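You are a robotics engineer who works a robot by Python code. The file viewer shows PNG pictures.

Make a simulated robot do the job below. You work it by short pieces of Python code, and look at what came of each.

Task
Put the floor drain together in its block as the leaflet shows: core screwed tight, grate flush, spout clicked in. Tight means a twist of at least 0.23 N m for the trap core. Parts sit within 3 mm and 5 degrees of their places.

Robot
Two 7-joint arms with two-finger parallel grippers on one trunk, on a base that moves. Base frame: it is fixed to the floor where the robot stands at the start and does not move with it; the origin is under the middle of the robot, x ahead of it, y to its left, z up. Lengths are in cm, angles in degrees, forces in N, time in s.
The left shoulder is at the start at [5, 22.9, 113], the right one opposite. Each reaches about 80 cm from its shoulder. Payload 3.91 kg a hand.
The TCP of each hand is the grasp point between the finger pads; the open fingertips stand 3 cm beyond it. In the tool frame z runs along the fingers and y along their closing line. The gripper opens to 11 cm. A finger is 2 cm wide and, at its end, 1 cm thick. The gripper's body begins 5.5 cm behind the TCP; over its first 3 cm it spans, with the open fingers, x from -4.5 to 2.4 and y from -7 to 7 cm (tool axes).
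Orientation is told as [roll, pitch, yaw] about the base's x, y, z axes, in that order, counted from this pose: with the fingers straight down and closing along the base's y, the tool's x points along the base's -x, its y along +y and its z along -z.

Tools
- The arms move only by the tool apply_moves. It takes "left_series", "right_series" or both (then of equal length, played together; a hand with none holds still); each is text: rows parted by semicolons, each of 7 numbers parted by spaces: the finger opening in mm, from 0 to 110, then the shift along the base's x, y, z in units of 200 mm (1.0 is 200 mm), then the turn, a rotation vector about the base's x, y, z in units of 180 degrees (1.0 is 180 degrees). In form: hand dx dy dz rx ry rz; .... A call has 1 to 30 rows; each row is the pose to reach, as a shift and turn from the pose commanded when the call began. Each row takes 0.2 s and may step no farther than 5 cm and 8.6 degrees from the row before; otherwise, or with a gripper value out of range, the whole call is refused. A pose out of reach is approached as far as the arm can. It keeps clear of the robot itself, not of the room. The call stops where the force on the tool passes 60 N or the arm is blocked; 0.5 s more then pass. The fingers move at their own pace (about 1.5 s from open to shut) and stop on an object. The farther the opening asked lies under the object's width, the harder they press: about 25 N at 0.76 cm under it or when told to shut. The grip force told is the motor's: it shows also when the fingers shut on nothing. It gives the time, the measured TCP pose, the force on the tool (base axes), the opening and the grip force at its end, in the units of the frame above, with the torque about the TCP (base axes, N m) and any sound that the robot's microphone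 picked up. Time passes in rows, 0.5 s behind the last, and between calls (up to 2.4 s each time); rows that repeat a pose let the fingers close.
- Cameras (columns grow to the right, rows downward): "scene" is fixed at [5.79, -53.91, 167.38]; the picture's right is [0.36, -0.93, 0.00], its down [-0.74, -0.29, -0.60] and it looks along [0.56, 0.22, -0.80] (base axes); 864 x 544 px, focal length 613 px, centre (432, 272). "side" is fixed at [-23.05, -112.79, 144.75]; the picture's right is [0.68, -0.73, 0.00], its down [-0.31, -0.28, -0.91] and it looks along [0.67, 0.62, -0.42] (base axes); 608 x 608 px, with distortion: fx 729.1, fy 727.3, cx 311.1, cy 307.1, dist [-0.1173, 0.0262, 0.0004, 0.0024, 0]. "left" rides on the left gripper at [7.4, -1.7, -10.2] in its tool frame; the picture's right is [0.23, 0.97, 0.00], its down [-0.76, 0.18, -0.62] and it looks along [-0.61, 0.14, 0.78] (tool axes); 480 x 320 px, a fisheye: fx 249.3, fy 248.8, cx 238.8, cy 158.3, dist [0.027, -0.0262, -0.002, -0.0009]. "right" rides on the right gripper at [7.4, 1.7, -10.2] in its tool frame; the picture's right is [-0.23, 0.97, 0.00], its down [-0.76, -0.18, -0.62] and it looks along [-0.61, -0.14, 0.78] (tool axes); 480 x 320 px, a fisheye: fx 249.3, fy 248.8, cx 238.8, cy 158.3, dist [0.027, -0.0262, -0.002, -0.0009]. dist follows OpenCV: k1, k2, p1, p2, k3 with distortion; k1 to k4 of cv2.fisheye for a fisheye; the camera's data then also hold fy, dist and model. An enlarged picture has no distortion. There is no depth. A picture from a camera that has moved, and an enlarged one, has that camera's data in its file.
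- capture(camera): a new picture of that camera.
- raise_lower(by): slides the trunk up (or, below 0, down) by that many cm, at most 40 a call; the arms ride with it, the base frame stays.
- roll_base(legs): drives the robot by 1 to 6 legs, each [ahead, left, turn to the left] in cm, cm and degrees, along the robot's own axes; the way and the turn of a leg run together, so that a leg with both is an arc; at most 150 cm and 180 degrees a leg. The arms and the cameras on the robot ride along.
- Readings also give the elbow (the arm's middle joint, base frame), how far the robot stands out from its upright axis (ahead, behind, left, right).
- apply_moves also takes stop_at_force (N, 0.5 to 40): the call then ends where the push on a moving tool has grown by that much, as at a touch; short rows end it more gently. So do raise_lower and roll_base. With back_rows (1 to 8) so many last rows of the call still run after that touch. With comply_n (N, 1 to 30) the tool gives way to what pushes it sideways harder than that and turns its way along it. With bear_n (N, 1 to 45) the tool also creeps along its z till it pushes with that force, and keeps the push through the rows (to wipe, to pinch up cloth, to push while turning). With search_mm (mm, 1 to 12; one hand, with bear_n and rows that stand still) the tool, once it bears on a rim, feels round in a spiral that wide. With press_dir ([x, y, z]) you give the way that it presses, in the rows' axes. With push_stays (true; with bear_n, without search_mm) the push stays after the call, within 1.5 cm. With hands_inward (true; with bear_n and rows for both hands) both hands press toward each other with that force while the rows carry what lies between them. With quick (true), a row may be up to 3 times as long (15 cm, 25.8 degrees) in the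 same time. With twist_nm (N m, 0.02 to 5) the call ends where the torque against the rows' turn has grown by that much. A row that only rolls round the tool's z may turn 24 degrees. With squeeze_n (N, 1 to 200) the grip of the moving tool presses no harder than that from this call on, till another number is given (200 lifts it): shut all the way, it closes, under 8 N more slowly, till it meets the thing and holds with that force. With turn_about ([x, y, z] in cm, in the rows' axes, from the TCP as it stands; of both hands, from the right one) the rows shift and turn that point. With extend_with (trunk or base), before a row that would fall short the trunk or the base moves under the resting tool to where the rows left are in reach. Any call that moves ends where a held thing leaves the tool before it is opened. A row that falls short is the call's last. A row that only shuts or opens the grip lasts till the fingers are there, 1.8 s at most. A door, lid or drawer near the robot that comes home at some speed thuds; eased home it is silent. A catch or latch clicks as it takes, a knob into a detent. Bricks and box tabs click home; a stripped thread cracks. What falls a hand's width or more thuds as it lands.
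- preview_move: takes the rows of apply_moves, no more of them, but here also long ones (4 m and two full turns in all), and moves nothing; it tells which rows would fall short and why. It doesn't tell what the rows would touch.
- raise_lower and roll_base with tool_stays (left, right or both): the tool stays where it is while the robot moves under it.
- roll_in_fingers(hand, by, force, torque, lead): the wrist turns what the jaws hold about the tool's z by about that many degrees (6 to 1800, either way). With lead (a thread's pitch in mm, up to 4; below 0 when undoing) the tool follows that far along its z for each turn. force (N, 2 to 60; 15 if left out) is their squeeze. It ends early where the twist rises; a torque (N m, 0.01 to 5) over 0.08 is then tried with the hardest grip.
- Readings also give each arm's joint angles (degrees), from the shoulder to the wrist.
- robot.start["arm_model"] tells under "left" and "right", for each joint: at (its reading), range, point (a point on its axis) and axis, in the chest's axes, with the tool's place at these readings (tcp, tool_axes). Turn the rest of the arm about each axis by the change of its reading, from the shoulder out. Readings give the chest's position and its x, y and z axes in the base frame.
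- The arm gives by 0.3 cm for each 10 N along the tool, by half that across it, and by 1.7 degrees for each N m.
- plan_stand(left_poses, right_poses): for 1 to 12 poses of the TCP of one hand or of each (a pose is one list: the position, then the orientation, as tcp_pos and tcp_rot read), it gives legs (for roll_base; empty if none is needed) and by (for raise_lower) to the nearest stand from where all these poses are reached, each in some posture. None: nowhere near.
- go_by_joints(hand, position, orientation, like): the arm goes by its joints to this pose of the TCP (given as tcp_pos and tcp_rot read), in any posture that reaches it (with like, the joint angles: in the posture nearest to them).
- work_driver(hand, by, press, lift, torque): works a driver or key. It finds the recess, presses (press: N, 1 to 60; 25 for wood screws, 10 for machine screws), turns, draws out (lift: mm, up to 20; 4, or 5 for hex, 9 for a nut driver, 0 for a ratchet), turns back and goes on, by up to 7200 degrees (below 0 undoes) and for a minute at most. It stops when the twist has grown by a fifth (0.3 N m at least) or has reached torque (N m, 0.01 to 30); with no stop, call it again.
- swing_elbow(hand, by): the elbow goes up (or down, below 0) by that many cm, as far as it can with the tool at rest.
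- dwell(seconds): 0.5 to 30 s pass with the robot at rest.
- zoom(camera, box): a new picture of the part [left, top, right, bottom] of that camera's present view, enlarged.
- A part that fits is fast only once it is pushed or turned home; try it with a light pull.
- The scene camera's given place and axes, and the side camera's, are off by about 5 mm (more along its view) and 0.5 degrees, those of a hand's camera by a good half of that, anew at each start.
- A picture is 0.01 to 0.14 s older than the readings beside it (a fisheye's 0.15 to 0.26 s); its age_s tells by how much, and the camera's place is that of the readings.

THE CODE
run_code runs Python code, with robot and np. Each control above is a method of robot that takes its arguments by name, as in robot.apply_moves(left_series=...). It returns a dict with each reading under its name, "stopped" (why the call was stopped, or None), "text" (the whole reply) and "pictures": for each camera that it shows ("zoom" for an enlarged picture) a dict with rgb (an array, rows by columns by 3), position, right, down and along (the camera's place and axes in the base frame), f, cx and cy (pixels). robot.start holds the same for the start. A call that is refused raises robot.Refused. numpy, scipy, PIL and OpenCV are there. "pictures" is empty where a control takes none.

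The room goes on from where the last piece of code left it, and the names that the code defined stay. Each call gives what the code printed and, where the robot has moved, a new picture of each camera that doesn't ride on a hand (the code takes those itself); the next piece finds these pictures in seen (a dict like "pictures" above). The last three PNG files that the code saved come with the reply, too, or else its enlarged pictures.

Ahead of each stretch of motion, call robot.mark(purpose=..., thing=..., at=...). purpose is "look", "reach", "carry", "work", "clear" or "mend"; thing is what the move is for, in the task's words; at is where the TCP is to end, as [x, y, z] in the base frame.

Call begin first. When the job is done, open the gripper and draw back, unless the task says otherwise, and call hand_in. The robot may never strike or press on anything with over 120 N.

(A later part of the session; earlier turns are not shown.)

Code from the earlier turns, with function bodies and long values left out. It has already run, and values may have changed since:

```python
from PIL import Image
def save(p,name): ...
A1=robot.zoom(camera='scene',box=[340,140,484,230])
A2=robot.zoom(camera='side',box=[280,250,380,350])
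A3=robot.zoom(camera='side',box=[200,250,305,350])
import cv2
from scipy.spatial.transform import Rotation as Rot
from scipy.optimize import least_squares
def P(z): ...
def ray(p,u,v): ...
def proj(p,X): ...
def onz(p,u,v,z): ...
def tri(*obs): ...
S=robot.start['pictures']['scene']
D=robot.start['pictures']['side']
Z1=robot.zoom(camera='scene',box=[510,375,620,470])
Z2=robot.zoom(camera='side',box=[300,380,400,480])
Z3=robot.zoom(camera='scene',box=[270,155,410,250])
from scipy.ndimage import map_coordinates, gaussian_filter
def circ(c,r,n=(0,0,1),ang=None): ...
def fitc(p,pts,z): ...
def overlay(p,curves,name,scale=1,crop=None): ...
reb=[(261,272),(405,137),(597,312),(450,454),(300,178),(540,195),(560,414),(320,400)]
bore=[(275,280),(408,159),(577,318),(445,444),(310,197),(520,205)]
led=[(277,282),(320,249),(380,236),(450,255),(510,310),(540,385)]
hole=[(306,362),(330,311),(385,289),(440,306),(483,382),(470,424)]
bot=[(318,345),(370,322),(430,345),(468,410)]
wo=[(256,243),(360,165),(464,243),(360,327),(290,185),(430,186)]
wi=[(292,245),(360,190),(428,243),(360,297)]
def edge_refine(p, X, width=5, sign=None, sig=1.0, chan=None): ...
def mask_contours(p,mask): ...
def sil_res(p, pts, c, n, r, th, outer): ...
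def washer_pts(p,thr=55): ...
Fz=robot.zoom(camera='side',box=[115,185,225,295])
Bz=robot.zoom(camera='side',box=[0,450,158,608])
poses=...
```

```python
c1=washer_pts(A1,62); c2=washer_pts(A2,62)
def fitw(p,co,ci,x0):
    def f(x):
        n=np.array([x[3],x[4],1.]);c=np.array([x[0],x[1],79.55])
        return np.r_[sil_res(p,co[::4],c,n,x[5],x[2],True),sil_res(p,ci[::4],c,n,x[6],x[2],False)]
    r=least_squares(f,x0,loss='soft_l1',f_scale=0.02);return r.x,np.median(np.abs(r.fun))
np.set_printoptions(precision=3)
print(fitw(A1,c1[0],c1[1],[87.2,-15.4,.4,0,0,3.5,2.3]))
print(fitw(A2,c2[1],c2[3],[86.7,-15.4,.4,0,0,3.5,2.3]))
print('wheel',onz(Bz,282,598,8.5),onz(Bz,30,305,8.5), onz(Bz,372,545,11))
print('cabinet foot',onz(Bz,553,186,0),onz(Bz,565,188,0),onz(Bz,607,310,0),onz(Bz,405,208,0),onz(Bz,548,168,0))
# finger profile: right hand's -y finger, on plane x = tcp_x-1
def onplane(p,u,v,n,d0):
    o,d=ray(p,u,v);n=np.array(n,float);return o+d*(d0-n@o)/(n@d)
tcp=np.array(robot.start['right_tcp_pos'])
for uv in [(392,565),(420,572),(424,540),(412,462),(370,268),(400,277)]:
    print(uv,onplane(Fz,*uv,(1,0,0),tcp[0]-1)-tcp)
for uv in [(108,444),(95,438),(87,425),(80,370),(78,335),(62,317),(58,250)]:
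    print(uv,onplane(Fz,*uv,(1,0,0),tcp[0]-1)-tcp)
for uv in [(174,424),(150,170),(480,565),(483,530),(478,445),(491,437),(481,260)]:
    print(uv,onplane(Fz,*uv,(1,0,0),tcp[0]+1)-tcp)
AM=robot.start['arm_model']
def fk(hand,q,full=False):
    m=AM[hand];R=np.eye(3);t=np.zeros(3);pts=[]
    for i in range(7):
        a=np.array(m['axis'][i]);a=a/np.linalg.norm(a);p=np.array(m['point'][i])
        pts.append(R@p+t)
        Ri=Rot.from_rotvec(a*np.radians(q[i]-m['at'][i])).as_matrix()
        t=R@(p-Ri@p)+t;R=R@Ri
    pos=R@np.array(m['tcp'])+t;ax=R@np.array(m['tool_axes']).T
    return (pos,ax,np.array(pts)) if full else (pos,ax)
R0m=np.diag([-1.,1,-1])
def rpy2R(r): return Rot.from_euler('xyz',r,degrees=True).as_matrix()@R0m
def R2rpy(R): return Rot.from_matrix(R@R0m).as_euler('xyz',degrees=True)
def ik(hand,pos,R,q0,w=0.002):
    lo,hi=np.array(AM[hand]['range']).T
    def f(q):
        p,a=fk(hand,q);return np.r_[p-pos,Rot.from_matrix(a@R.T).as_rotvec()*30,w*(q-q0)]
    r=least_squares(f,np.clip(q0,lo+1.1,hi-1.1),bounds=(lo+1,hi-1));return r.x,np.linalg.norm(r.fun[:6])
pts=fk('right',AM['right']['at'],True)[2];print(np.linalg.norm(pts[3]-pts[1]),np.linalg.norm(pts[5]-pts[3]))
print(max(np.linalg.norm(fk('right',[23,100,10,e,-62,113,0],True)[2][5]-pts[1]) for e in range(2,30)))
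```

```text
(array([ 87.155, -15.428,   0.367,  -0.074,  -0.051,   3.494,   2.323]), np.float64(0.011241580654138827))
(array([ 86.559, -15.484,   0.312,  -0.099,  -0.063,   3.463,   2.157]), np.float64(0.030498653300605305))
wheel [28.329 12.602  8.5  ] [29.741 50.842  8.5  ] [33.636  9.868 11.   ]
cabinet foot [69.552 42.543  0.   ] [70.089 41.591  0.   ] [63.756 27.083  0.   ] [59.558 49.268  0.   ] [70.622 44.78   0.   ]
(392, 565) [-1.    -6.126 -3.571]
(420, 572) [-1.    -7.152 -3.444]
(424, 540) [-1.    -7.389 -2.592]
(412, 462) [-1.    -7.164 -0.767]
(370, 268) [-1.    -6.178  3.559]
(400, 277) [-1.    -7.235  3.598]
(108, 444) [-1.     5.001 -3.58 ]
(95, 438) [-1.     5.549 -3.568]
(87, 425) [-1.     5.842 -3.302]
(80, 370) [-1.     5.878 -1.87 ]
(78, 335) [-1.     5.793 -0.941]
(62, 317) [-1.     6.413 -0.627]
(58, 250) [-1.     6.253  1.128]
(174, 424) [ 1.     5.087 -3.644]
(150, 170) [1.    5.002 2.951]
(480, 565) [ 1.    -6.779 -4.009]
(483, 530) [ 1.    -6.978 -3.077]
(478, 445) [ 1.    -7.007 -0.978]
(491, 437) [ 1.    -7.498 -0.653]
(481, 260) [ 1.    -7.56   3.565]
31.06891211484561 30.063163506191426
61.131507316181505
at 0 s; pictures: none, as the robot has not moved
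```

```python
q=robot.zoom(camera='scene',box=[120,420,320,544])
overlay(S,[circ((0,0,0),29.5),circ((0,0,15),29.5),circ((0,0,30),29.5)],'o1.png')
overlay(D,[circ((0,0,0),29.5),circ((0,0,15),29.5),circ((0,0,30),29.5)],'o2.png')
Image.fromarray(P(q)['rgb']).save('o3.png')
for z in (10,20,30,38,45): print(onz(S,243,537,z),onz(Bz,372,545,z))
```

```text
[25.15   2.755 10.   ] [34.059 10.785 10.   ]
[23.92  -0.845 20.   ] [29.821  1.614 20.   ]
[22.69  -4.446 30.   ] [25.583 -7.557 30.   ]
[21.706 -7.326 38.   ] [ 22.193 -14.893  38.   ]
[20.845 -9.847 45.   ] [ 19.226 -21.313  45.   ]
at 0 s; pictures: o1.png, o2.png, o3.png
```

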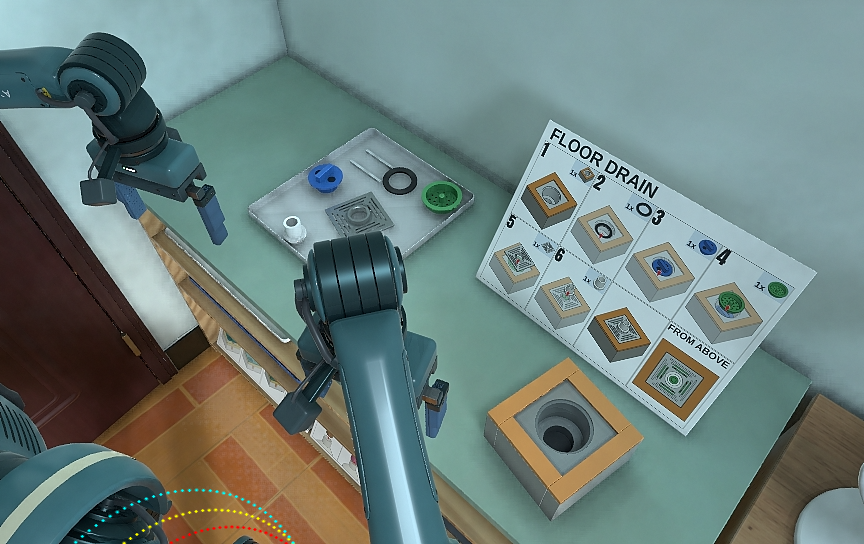

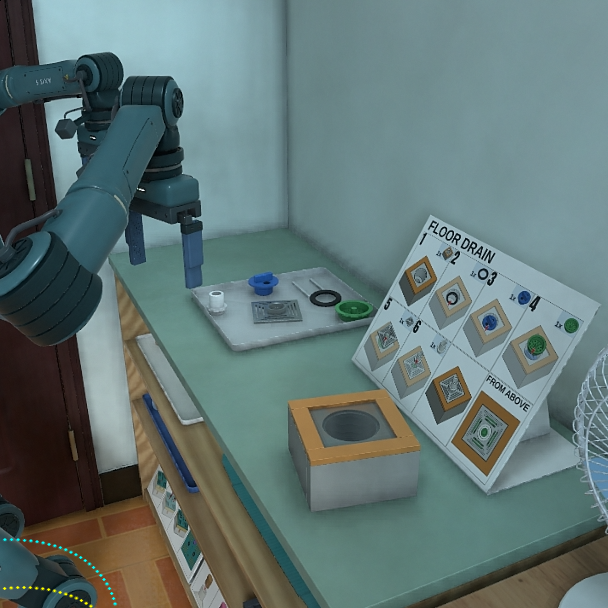

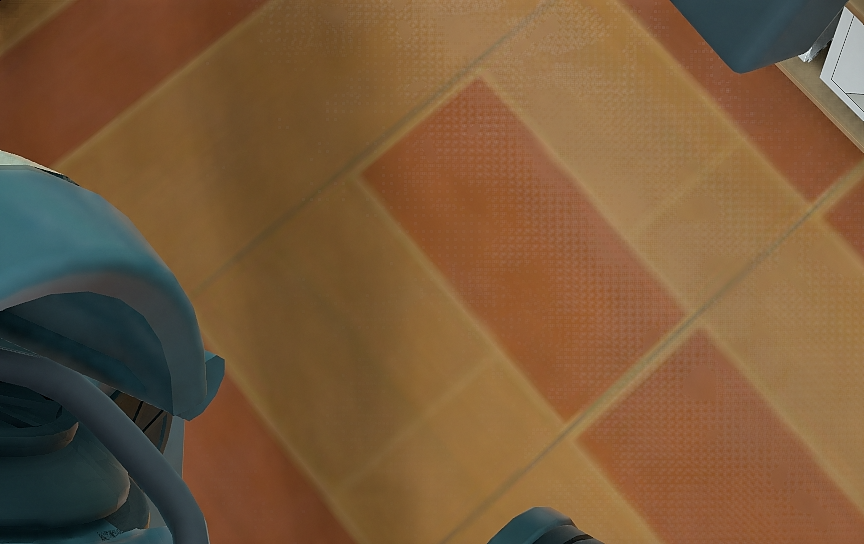

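```python
eu=np.array([0.927,-0.374]);ev=np.array([0.374,0.927])
def uv2xy(u,v): return u*eu+v*ev
def chest_of(u0,v0,th,z=113):
    xy=uv2xy(u0,v0);h=th-21.97
    return np.r_[xy,z],Rot.from_euler('z',h,degrees=True).as_matrix(),h
T={'washer':(86.9,-15.4,82),'core':(80.8,-2,85),'basket':(84.9,-25.2,83),'grate':(75,-12,82.5),'spout':(66.3,-2.9,85),'mid':(60,-35,97),'blockhi':(44.1,-58.6,97),'block':(44.1,-58.6,85)}
np.set_printoptions(precision=1)
for hand,st in [('right',(15,12,40)),('right',(15,9,50)),('right',(15,14,30)),('left',(15,-12,-45))]:
    c,Rc,h=chest_of(*st);print(hand,st,c,h)
    q=np.array(AM[hand]['at'])
    for k,t in T.items():
        yaw=-22
        q,e=ik(hand,Rc.T@(np.array(t)-c),Rc.T@rpy2R([0,0,yaw]),q)
        pts=fk(hand,q,True)[2]
        print('  ',k,q,round(e,2),'elbow',Rc@pts[3]+c)
```

```text
right (15, 12, 40) [ 18.4   5.5 113. ] 18.03
   washer [  60.6   34.4  -42.8   44.8 -127.2   91.7 -140.3] 0.0 elbow [ 57.8 -23.  101.3]
   core [  56.9   28.6  -43.9   67.6 -128.2  102.  -117.1] 0.0 elbow [ 57.4 -20.2  99. ]
   basket [  55.1   46.5  -38.7   51.2 -123.1   92.9 -146.8] 0.0 elbow [ 55.1 -29.4 101.6]
   grate [  41.1   47.4  -38.2   89.  -121.3   99.6 -115.7] 0.0 elbow [ 51.9 -30.8  97.5]
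   spout [  39.5   40.7  -40.8  108.2 -122.5  109.2  -94.4] 0.0 elbow [ 52.  -27.8  95.2]
   mid [ -37.7   67.2   58.7  115.   -99.4  114.  -134.3] 0.0 elbow [ 34.  -44.2 104.1]
   blockhi [ -65.    46.8   92.8   99.  -106.6  113.3 -171. ] 5.8 elbow [ 20.6 -43.1 104.7]
   block [ -65.    43.    72.2   96.4 -112.1   92.4 -171. ] 5.73 elbow [ 19.  -42.1 103.4]
right (15, 9, 50) [ 17.3   2.7 113. ] 28.03
   washer [  50.9   46.8  -35.5   55.9 -124.3   93.4 -134.5] 0.0 elbow [ 58.7 -25.8 100.3]
   core [  50.5   38.8  -37.5   74.7 -126.2  103.1 -112.5] 0.0 elbow [ 59.  -21.9  98.4]
   basket [  41.6   59.1  -29.6   61.2 -117.6   92.5 -140.9] 0.0 elbow [ 55.7 -32.3 101.6]
   grate [  30.5   57.8  -29.8   94.9 -117.    96.7 -110.2] 0.0 elbow [ 53.6 -33.   98.9]
   spout [  32.3   49.4  -33.8  112.8 -119.6  107.1  -88.9] 0.0 elbow [ 54.3 -29.3  96.1]
   mid [ -55.7   56.9   78.1  119.7  -97.7  114.  -133. ] 0.0 elbow [ 34.2 -44.8 104. ]
   blockhi [ -65.    33.5   98.1  103.2 -108.9  114.  -171. ] 6.69 elbow [ 21.3 -42.3 102.8]
   block [ -65.    29.7   78.8  100.2 -115.3   96.1 -171. ] 6.61 elbow [ 19.9 -41.2 101.7]
right (15, 14, 30) [ 19.1   7.4 113. ] 8.030000000000001
   washer [  72.3   16.1  -50.5   19.5 -127.6   84.6 -150.8] 0.01 elbow [ 57.2 -17.6 105. ]
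   core [  63.6   16.7  -50.9   56.1 -128.3   98.6 -122.4] 0.0 elbow [ 55.6 -18.1 100.7]
   basket [  67.4   30.7  -47.9   33.2 -125.3   89.  -154.5] 0.0 elbow [ 54.9 -25.4 103.7]
   grate [  50.6   36.4  -47.    80.5 -123.5   99.4 -120.6] 0.0 elbow [ 50.3 -28.7  97.7]
   spout [  46.8   31.7  -48.7  101.5 -124.   108.9  -99.4] 0.0 elbow [ 49.9 -26.6  95.4]
   mid [   2.8   72.2   17.   109.1 -101.6  114.  -135.6] 0.0 elbow [ 33.8 -43.7 104.2]
   blockhi [ -65.    60.1   85.4   94.7 -103.4  108.  -171. ] 4.73 elbow [ 18.9 -43.9 107.1]
   block [ -65.    57.9   64.7   92.1 -106.9   87.  -171. ] 4.51 elbow [ 18.  -43.4 105.9]
left (15, -12, -45) [  9.4 -16.7 113. ] -66.97
   washer [  82.9   88.4 -110.3   55.6  -73.8   67.5 -171. ] 0.02 elbow [ 61.9  -2.7 112. ]
   core [  93.8  116.7 -108.    79.3  -90.    75.2 -171. ] 0.95 elbow [ 54.   10.  111.6]
   basket [  85.9   80.2 -109.    58.8  -78.2   70.1 -158.4] 0.0 elbow [ 63.   -7.1 111.8]
   grate [  81.9  111.1 -106.5   95.2  -89.2   65.8 -151.5] 0.0 elbow [ 56.    7.8 113.8]
   spout [  77.4  134.7 -105.   114.7  -91.8   64.6 -155.8] 0.0 elbow [ 46.1  15.2 116.9]
   mid [  95.9   84.1  -90.5  115.9  -87.1   94.5 -103.1] 0.0 elbow [ 62.7  -5.2 113.5]
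   blockhi [ 94.   32.7 -90.5  84.7 -86.8  91.9 -82.9] 0.0 elbow [ 56.9 -31.4 114.9]
   block [ 83.   31.6 -95.8  82.5 -94.8  79.9 -83.4] 0.0 elbow [ 56.5 -31.7 109.4]
at 0 s; pictures: none, as the robot has not moved
```

```python
def rowstr(rows):
    return '; '.join(' '.join(f'{x:.5f}' for x in r) for r in rows)
def mkrow(w,p,R,p0,Rb):
    return [w*10,*((np.array(p)-p0)/20),*(Rot.from_matrix(R@Rb.T).as_rotvec()/np.pi)]
p0=np.array(robot.start['right_tcp_pos']);Rb=rpy2R([0,0,0])
for st in [(15,11,46),(15,12,40)]:
    c,Rc,h=chest_of(*st);print(st,c,h)
    seq=[((86.9,-15.4,90),-55),((86.9,-15.4,82),-55),((84,-15.4,94),-55),((60,-35,96),-85),((44.1,-58.6,95),-115),((44.1,-58.6,85),-115),((44.1,-58.6,95),-115),((60,-35,96),-75),((80.8,-2,94),-15),((80.8,-2,86),-15),((80.8,-2,94),-15),((60,-35,96),-65),((44.1,-58.6,95),-100),((44.1,-58.6,85),-100),((44.1,-58.6,95),-100),((60,-35,96),-65),((66.3,-2.9,92),-20),((66.3,-2.9,85),-20)]
    rows=[mkrow(3,Rc.T@(np.array(t)-c)+[0,0,113],Rc.T@rpy2R([0,0,y]),p0,Rb) for t,y in seq]
    for sub in (rows[:10],[rows[0]]+rows[8:]):
        try: print(robot.preview_move(right_series=rowstr(sub))['text'])
        except robot.Refused as e: print('refused',e)
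```

```text
(15, 11, 46) [ 18.    4.6 113. ] 24.03
right hand would fall short: row 2, 10 (row 2: joint 1, 2 at its end (1 is at the shoulder); short by 5.1 cm and 0.0 degrees; another posture of the arm reaches the last pose; with extend_with the robot looks for a place from which the rows are in reach)
right hand would fall short: row 3 (row 3: joint 1, 2 at its end (1 is at the shoulder); short by 1.0 cm and 0.0 degrees; another posture of the arm reaches the last pose; with extend_with the robot looks for a place from which the rows are in reach)
(15, 12, 40) [ 18.4   5.5 113. ] 18.03
right hand would fall short: row 1, 2, 3, 9, 10 (row 1: joint 1, 2 at its end (1 is at the shoulder); short by 1.5 cm and 3.0 degrees; another posture of the arm reaches the last pose; with extend_with the robot looks for a place from which the rows are in reach)
right hand would fall short: row 1, 2, 3, 4 (row 1: joint 1, 2 at its end (1 is at the shoulder); short by 1.5 cm and 3.0 degrees; another posture of the arm reaches the last pose; with extend_with the robot looks for a place from which the rows are in reach)
at 0 s; pictures: scene, side
```

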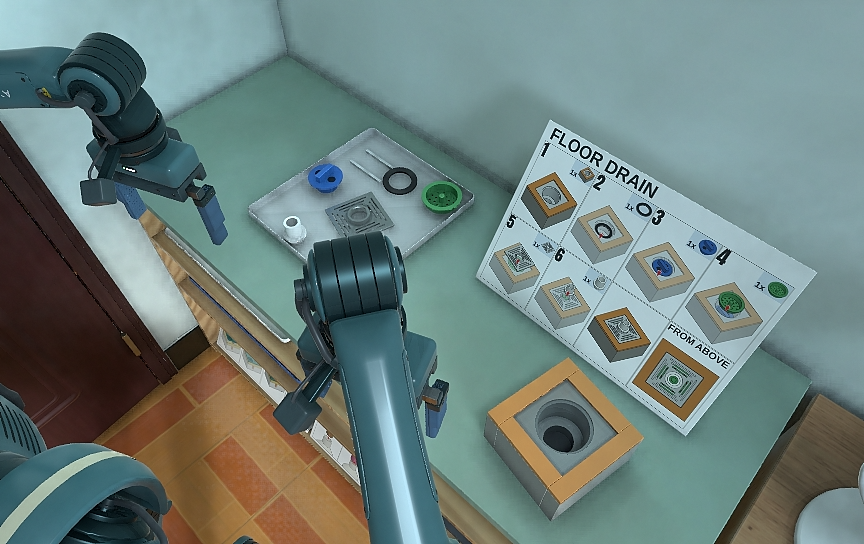

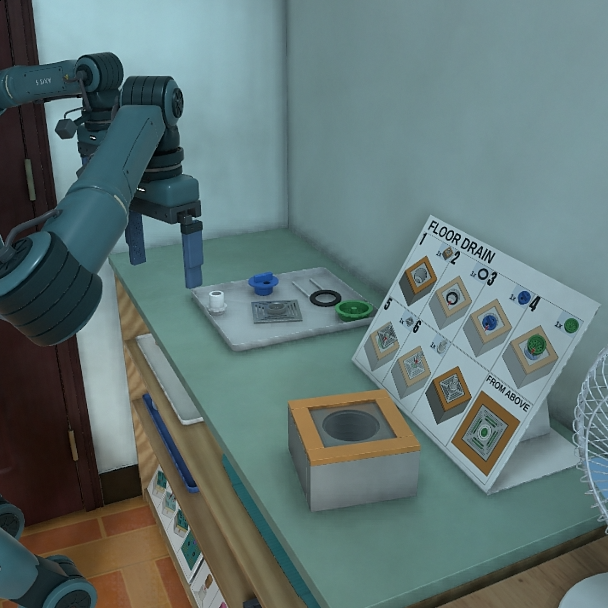

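```python
def stand_for(Su,Sv,th):
    t=np.radians(th);return (Su-5*np.cos(t)-22.9*np.sin(t),Sv-5*np.sin(t)+22.9*np.cos(t),th)
mid=((60,-35,96),-85)
seqA=[((86.9,-15.4,90),-55),((86.9,-15.4,81.5),-55),((84,-15.4,94),-55),mid,((44.1,-58.6,95),-115),((44.1,-58.6,84),-115),((44.1,-58.6,95),-115),mid,((80.8,-2,94),-15),((80.8,-2,85),-15),((80.8,-2,94),-15),mid,((44.1,-58.6,95),-100),((44.1,-58.6,85),-100)]
seqB=[((85,-25,92),-55),((85,-25,82),-55),((83,-24,94),-55),mid,((44.1,-58.6,95),-115),((44.1,-58.6,88),-115),((44.1,-58.6,95),-115),mid,((66.3,-2.9,92),-20),((66.3,-2.9,84),-20),((66.3,-2.9,94),-20),mid,((44.1,-58.6,97),-115),((44.1,-58.6,92),-115)]
for th in (55,62,70,78):
  for Su,Sv in [(36.5,0),(36.5,-4)]:
    st=stand_for(Su,Sv,th)
    c,Rc,h=chest_of(*st);print(np.round(st,1),c,h)
    for seq in (seqA,seqB):
        rows=[mkrow(3,Rc.T@(np.array(t)-c)+[0,0,113],Rc.T@rpy2R([0,0,y]),p0,Rb) for t,y in seq]
        try: print('   ',robot.preview_move(right_series=rowstr(rows))['text'][:170])
        except robot.Refused as e: print('refused',e)
```

```text
[14.9  9.  55. ] [ 17.2   2.8 113. ] 33.03
    right hand would fall short: row 2, 5, 6, 7, 8, 13, 14 (row 2: joint 1 at its end (1 is at the shoulder); short by 1.1 cm and 0.0 degrees; another posture of the arm reac
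    right hand would fall short: row 13 (row 13: joint 1, 6 at its end (1 is at the shoulder); short by 8.5 cm and 9.0 degrees; another posture of the arm reaches the last po
[14.9  5.  55. ] [ 15.7  -0.9 113. ] 33.03
    right hand would fall short: row 2, 5, 6, 7, 8, 13, 14 (row 2: joint 1, 2 at its end (1 is at the shoulder); short by 3.8 cm and 0.0 degrees; another posture of the arm r
    right hand would fall short: row 5, 6, 7, 8, 13, 14 (row 5: joint 2, 6 at its end (1 is at the shoulder); short by 11.9 cm and 12.0 degrees; another posture of the arm re
[13.9  6.3 62. ] [ 15.3   0.7 113. ] 40.03
    right hand would fall short: row 5, 6, 7, 8, 13, 14 (row 5: joint 2, 6 at its end (1 is at the shoulder); short by 21.1 cm and 22.0 degrees; another posture of the arm re
    right hand would fall short: row 5, 6, 7, 8, 13, 14 (row 5: joint 2, 6 at its end (1 is at the shoulder); short by 21.2 cm and 22.0 degrees; another posture of the arm re
[13.9  2.3 62. ] [ 13.8  -3.  113. ] 40.03
    right hand would fall short: row 2, 5, 6, 7, 8, 13, 14 (row 2: joint 1 at its end (1 is at the shoulder); short by 2.6 cm and 0.0 degrees; another posture of the arm reac
    right hand would fall short: row 13 (row 13: joint 1, 6 at its end (1 is at the shoulder); short by 14.4 cm and 15.0 degrees; another posture of the arm reaches the last 
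[13.3  3.1 70. ] [ 13.5  -2.1 113. ] 48.03
    right hand would fall short: row 5, 6, 7, 8, 13, 14 (row 5: joint 2, 6 at its end (1 is at the shoulder); short by 27.0 cm and 28.0 degrees; another posture of the arm re
    right hand would fall short: row 5, 6, 7, 8, 13, 14 (row 5: joint 2, 6 at its end (1 is at the shoulder); short by 27.2 cm and 29.0 degrees; another posture of the arm re
[13.3 -0.9 70. ] [ 12.   -5.8 113. ] 48.03
    every row is in reach
    right hand would fall short: row 13 (row 13: joint 1, 6 at its end (1 is at the shoulder); short by 19.0 cm and 20.0 degrees; another posture of the arm reaches the last 
[13.1 -0.1 78. ] [ 12.1  -5.  113. ] 56.03
    right hand would fall short: row 4, 5, 6, 7, 8, 12, 13, 14 (row 4: joint 2 at its end (1 is at the shoulder); short by 4.0 cm and 4.0 degrees; another posture of the arm 
    right hand would fall short: row 4, 5, 6, 7, 8, 9, 12, 13, 14 (row 4: joint 2 at its end (1 is at the shoulder); short by 3.8 cm and 5.0 degrees; another posture of the a
[13.1 -4.1 78. ] [ 10.6  -8.7 113. ] 56.03
    right hand would fall short: row 5, 8, 13 (row 5: joint 1, 6 at its end (1 is at the shoulder); short by 21.5 cm and 23.0 degrees; another posture of the arm reaches the 
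    right hand would fall short: row 5, 6, 7, 8, 13, 14 (row 5: joint 2, 6 at its end (1 is at the shoulder); short by 28.4 cm and 30.0 degrees; another posture of the arm re
at 0 s; pictures: scene, side
```

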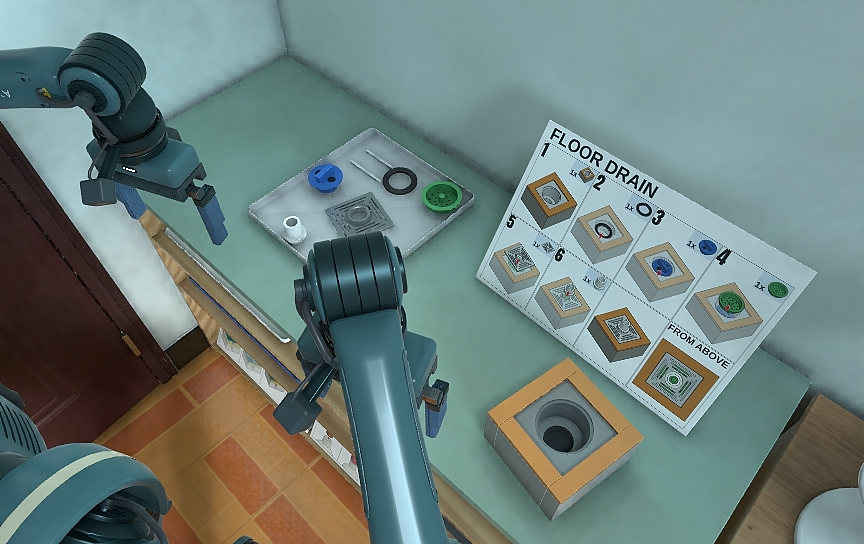

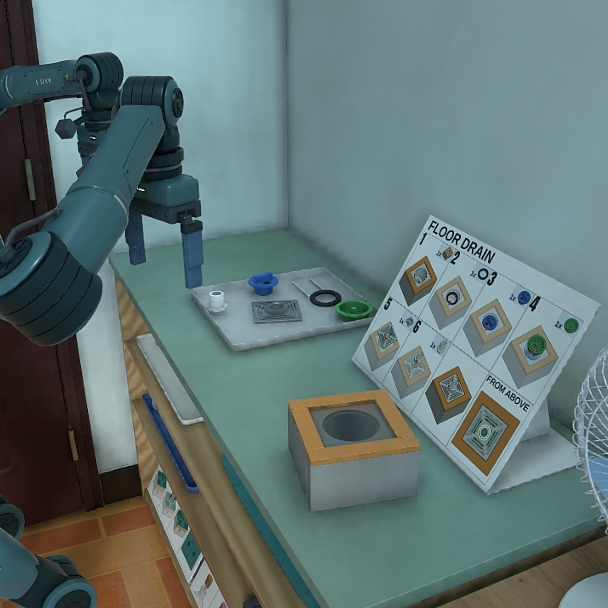

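```python
pl=np.array(robot.start['left_tcp_pos'])
def stand_forL(Su,Sv,th):
    t=np.radians(th);return (Su-5*np.cos(t)+22.9*np.sin(t),Sv-5*np.sin(t)-22.9*np.cos(t),th)
mid=((60,-35,96),-20)
seqA=[((86.9,-15.4,90),35),((86.9,-15.4,81.5),35),((84,-15.4,94),35),mid,((44.1,-58.6,95),-34),((44.1,-58.6,84),-34),((44.1,-58.6,95),-34),mid,((80.8,-2,94),75),((80.8,-2,85),75),((80.8,-2,94),75),mid,((44.1,-58.6,95),-34),((44.1,-58.6,85),-34)]
seqB=[((85,-25,92),10),((85,-25,82),10),((83,-24,94),10),mid,((44.1,-58.6,95),-34),((44.1,-58.6,88),-34),((44.1,-58.6,95),-34),mid,((66.3,-2.9,92),10),((66.3,-2.9,84),10),((66.3,-2.9,94),10),mid,((44.1,-58.6,97),-34),((44.1,-58.6,92),-34)]
for th,Su,Sv in [(-25,30,4),(-32,32,2),(-40,34,0),(-40,34,6),(-50,36,0)]:
  for zc in (113,105):
    st=stand_forL(Su,Sv,th)
    c,Rc,h=chest_of(*st,z=zc);print(np.round(st,1),c,h)
    for seq in (seqA,seqB):
        rows=[mkrow(3,Rc.T@(np.array(t)-c)+[0,0,113],Rc.T@rpy2R([0,0,y]),pl,Rb) for t,y in seq]
        try: print('   ',robot.preview_move(left_series=rowstr(rows))['text'][:170])
        except robot.Refused as e: print('refused',e)
```

```text
[ 15.8 -14.6 -25. ] [  9.2 -19.5 113. ] -46.97
    every row is in reach
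    every row is in reach
[ 15.8 -14.6 -25. ] [  9.2 -19.5 105. ] -46.97
    every row is in reach
    every row is in reach
[ 15.6 -14.8 -32. ] [  9.  -19.5 113. ] -53.97
    every row is in reach
    every row is in reach
[ 15.6 -14.8 -32. ] [  9.  -19.5 105. ] -53.97
    every row is in reach
    every row is in reach
[ 15.4 -14.3 -40. ] [  9.  -19.1 113. ] -61.97
    every row is in reach
    every row is in reach
[ 15.4 -14.3 -40. ] [  9.  -19.1 105. ] -61.97
    every row is in reach
    every row is in reach
[ 15.4  -8.3 -40. ] [ 11.2 -13.5 113. ] -61.97
    every row is in reach
    every row is in reach
[ 15.4  -8.3 -40. ] [ 11.2 -13.5 105. ] -61.97
    every row is in reach
    every row is in reach
[ 15.2 -10.9 -50. ] [ 10.1 -15.8 113. ] -71.97
    every row is in reach
    left hand would fall short: row 11, 14 (row 11: joint 2 at its end (1 is at the shoulder); short by 0.9 cm and 0.0 degrees; another posture of the arm reaches the last po
[ 15.2 -10.9 -50. ] [ 10.1 -15.8 105. ] -71.97
    every row is in reach
    left hand would fall short: row 10 (row 10: joint 2, 6 at its end (1 is at the shoulder); short by 3.6 cm and 0.0 degrees; another posture of the arm reaches the last pos
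at 0 s; pictures: scene, side
```

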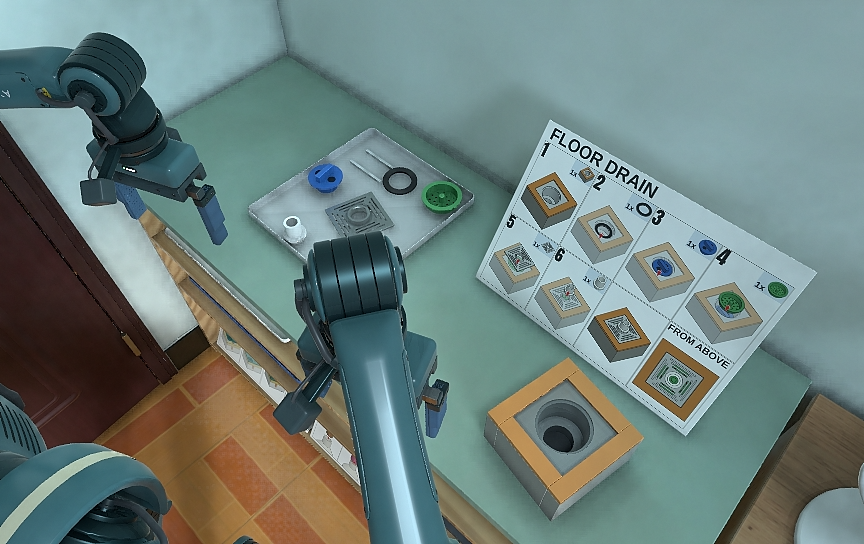

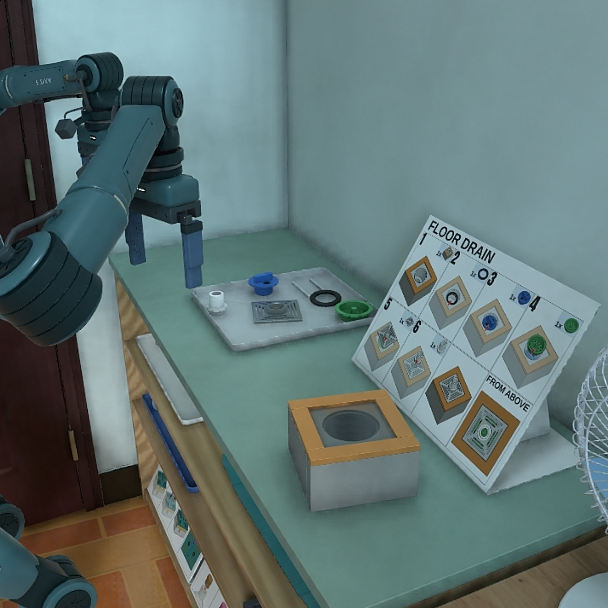

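```python
np.set_printoptions(precision=2)
c,Rc,h=chest_of(15,-11.5,-33);print(c,h)
th=np.radians(h);M=np.array([[np.sin(th),-(1-np.cos(th))],[1-np.cos(th),np.sin(th)]])/th
al=np.linalg.solve(M,c[:2]-np.array([0.05,-0.1]));print(al)
robot.mark(purpose='reach',thing='sealing ring',at=list(map(float,Rc@np.array([41.2,-6,0])+c)))
r=robot.roll_base(legs=[[float(al[0]),float(al[1]),float(h)]])
print(r['text'])
HP=[]
def cap(tag,show=True,scale=2):
    k=robot.capture(camera='left');p=k['pictures']['left'];p['tag']=tag;HP.append(p)
    if show: Image.fromarray(p['rgb']).resize((480*scale,320*scale),Image.LANCZOS).save(f'h_{tag}.png')
    return k
k=cap('stand');print(k['text']);print(k.keys())
```

```text
[  9.6  -16.27 113.  ] -54.97
[ 16.57 -10.33]
t: 3.0
left_tcp_pos: [28.15, -53.42, 113.1]
left_tcp_rot: [0.0, 0.0, -55.4]
left_wrist_force: [1.0, 0.6, 1.0]
left_ft_torque: [0.01, 0.01, -0.02]
left_gripper_width: 11.01
left_finger_force: 0.1
left_joint angles: [116.7, 2.7, -88.7, 77.4, -64.4, 97.9, -103.1]
left_elbow: [46.87, -30.45, 126.96]
right_tcp_pos: [-6.75, -61.28, 112.98]
right_tcp_rot: [0.1, 0.0, -55.2]
right_wrist_force: [-0.2, 0.4, 0.1]
right_ft_torque: [0.0, -0.02, 0.03]
right_gripper_width: 10.98
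right_finger_force: 0.0
right_joint angles: [23.1, 100.6, 10.7, 120.3, -62.5, 113.1, -145.2]
right_elbow: [-31.79, -50.13, 119.46]
trunk travel left (down, up): [-35.0, 15.3]
robot x, y, heading: [9.8, -16.29, -55.1]
stands out: [45.7, 29.5, 29.5, 60.0]
chest position: [9.72, -16.08, 112.99]
chest axes: [[0.569, -0.8223, 0.0], [0.8223, 0.569, -0.0002], [0.0002, 0.0001, 1.0]]
taken
dict_keys(['stopped', 'text', 'taken', 'pictures'])
at 3 s; pictures: scene, side, h_stand.png
```

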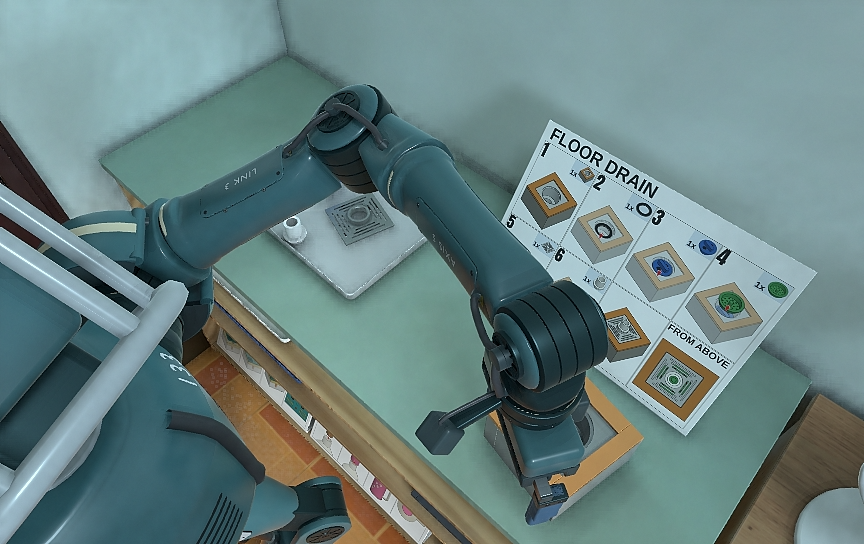

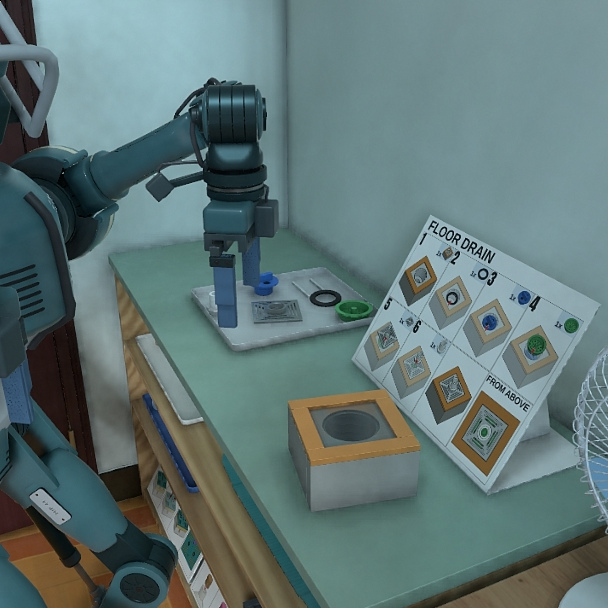

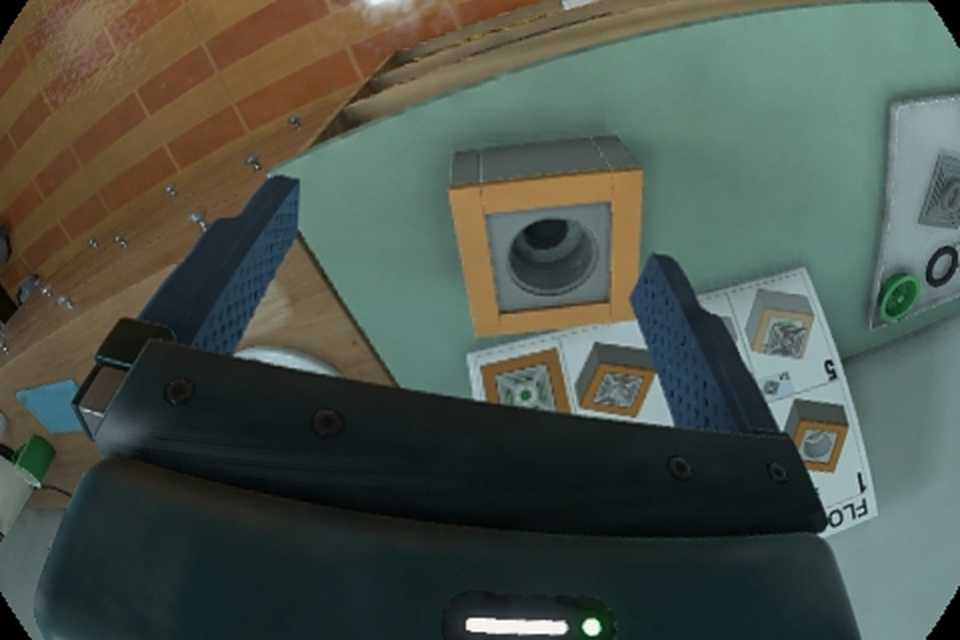

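```python
ST={'r':r}
def zl(box,tag,camera='left'):
    z=robot.zoom(camera=camera,box=[int(b) for b in box]);p=z['pictures']['zoom'];p['tag']=tag;p['cam']=camera
    p['tcp']=np.array(ST['r']['left_tcp_pos']);p['rot']=np.array(ST['r']['left_tcp_rot']);p['w']=ST['r']['left_gripper_width']
    ZP[tag]=p;return p
ZP={}
a=zl([210,60,340,175],'s_block')
b=zl([195,225,305,335],'s_fing','side')
c_=zl([400,60,480,170],'s_tray')
for p in (a,b,c_): print(p['rgb'].shape,{k:v for k,v in p.items() if k!='rgb'})
print({k:v for k,v in HP[-1].items() if k!='rgb'})
```

```text
(480, 480, 3) {'position': array([ 22.59, -48.45, 123.23]), 'right': array([ 0.67,  0.74, -0.  ]), 'down': array([ 0.58, -0.52,  0.62]), 'along': array([ 0.46, -0.42, -0.78]), 'f': 836.0, 'cx': 101.6, 'cy': 394.3, 'age_s': 0.18, 'tag': 's_block', 'cam': 'left', 'tcp': array([ 28.15, -53.42, 113.1 ]), 'rot': array([  0. ,   0. , -55.4]), 'w': 11.01}
(608, 608, 3) {'position': array([ -23.05, -112.79,  144.75]), 'right': array([ 0.68, -0.73,  0.  ]), 'down': array([-0.31, -0.28, -0.91]), 'along': array([ 0.67,  0.62, -0.42]), 'f': 4000.6, 'cx': 641.1, 'cy': 453.7, 'age_s': 0.037, 'tag': 's_fing', 'cam': 'side', 'tcp': array([ 28.15, -53.42, 113.1 ]), 'rot': array([  0. ,   0. , -55.4]), 'w': 11.01}
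(480, 480, 3) {'position': array([ 22.59, -48.45, 123.23]), 'right': array([ 0.67,  0.74, -0.  ]), 'down': array([ 0.58, -0.52,  0.62]), 'along': array([ 0.46, -0.42, -0.78]), 'f': 551.2, 'cx': -413.0, 'cy': 402.6, 'age_s': 0.18, 'tag': 's_tray', 'cam': 'left', 'tcp': array([ 28.15, -53.42, 113.1 ]), 'rot': array([  0. ,   0. , -55.4]), 'w': 11.01}
{'position': array([ 22.59, -48.45, 123.23]), 'right': array([ 0.67,  0.74, -0.  ]), 'down': array([ 0.58, -0.52,  0.62]), 'along': array([ 0.46, -0.42, -0.78]), 'f': 249.3, 'cx': 238.8, 'cy': 158.3, 'fy': 248.8, 'dist': array([ 0.03, -0.03, -0.  , -0.  ]), 'model': 'fisheye', 'age_s': 0.18, 'tag': 'stand'}
at 3 s; pictures: 073_zoom.png, 074_zoom.png, 075_zoom.png
```

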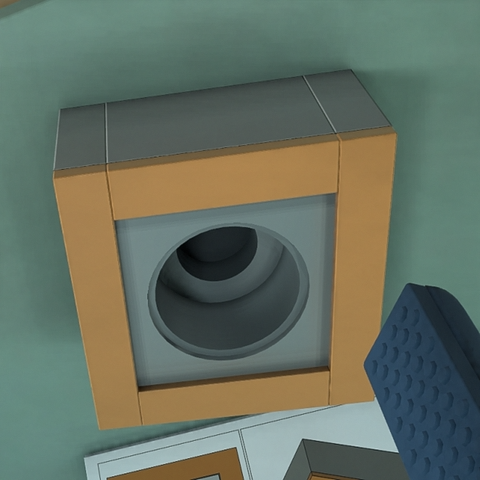

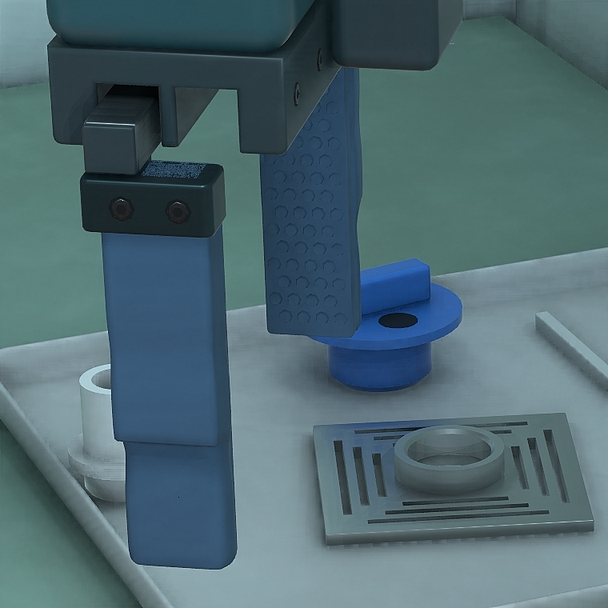

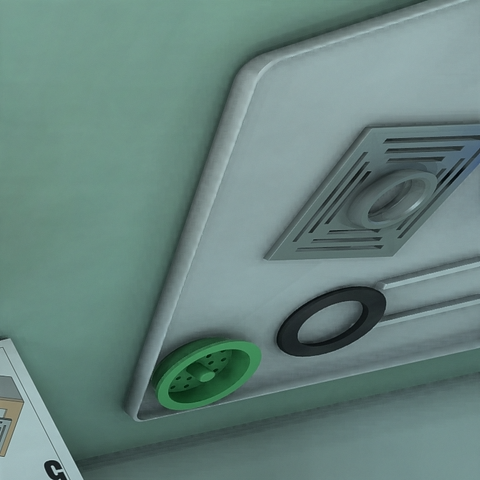

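```python
a=zl([105,75,175,145],'s_f1')
b=zl([295,110,365,180],'s_f2')
c_=zl([500,470,600,544],'s_fsc','scene')
tcp=np.array(r['left_tcp_pos']);Rt=rpy2R(r['left_tcp_rot'])
for p in (a,b,c_,ZP['s_fing']):
    print(p['tag'],proj(p,tcp+np.array([[1,-5.5,3],[-1,-5.5,3],[1,5.5,3],[-1,5.5,3]])@Rt.T).tolist())
p=HP[-1]
np.set_printoptions(precision=4)
print(Rt.T@(p['position']-tcp),Rt.T@p['right'],Rt.T@p['down'],Rt.T@p['along'])
p=robot.start['pictures']['left'];t0=np.array(robot.start['left_tcp_pos']);R_=rpy2R(robot.start['left_tcp_rot'])
print(R_.T@(p['position']-t0),R_.T@p['right'],R_.T@p['down'],R_.T@p['along'])
np.set_printoptions(precision=2)
```

```text
s_f1 [[326.2363681733125, 127.23155166061849], [325.9570895334793, 300.3982144041582], [1336.7224065953153, 346.27157279930213], [1261.2546439173962, 486.48621188686457]]
s_f2 [[-880.2416818583308, -114.87281553903932], [-880.5430099004794, 71.96557454005165], [210.023509056477, 121.46069267813908], [128.59747093679647, 272.7454551005661]]
s_fsc [[213.5236825804542, 368.29322257883473], [368.8195509556905, 328.823614168399], [-42.1568599498425, -448.85843634661717], [98.0553026935005, -480.48532229636146]]
s_fing [[118.30280379148508, 508.24739149104556], [215.35990136310954, 514.3996744625314], [245.2431597870593, 300.5854602216071], [332.0122569101881, 305.4627587872397]]
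[  7.2482  -1.7545 -10.13  ] [0.2291 0.9733 0.0004] [-0.7612  0.1794 -0.6232] [-0.6069  0.1425  0.7819]
[  7.54    -1.852  -10.3132] [0.2285 0.9736 0.0029] [-0.7619  0.1806 -0.6221] [-0.6061  0.14    0.7829]
at 3 s; pictures: 076_zoom.png, 077_zoom.png, 078_zoom.png
```

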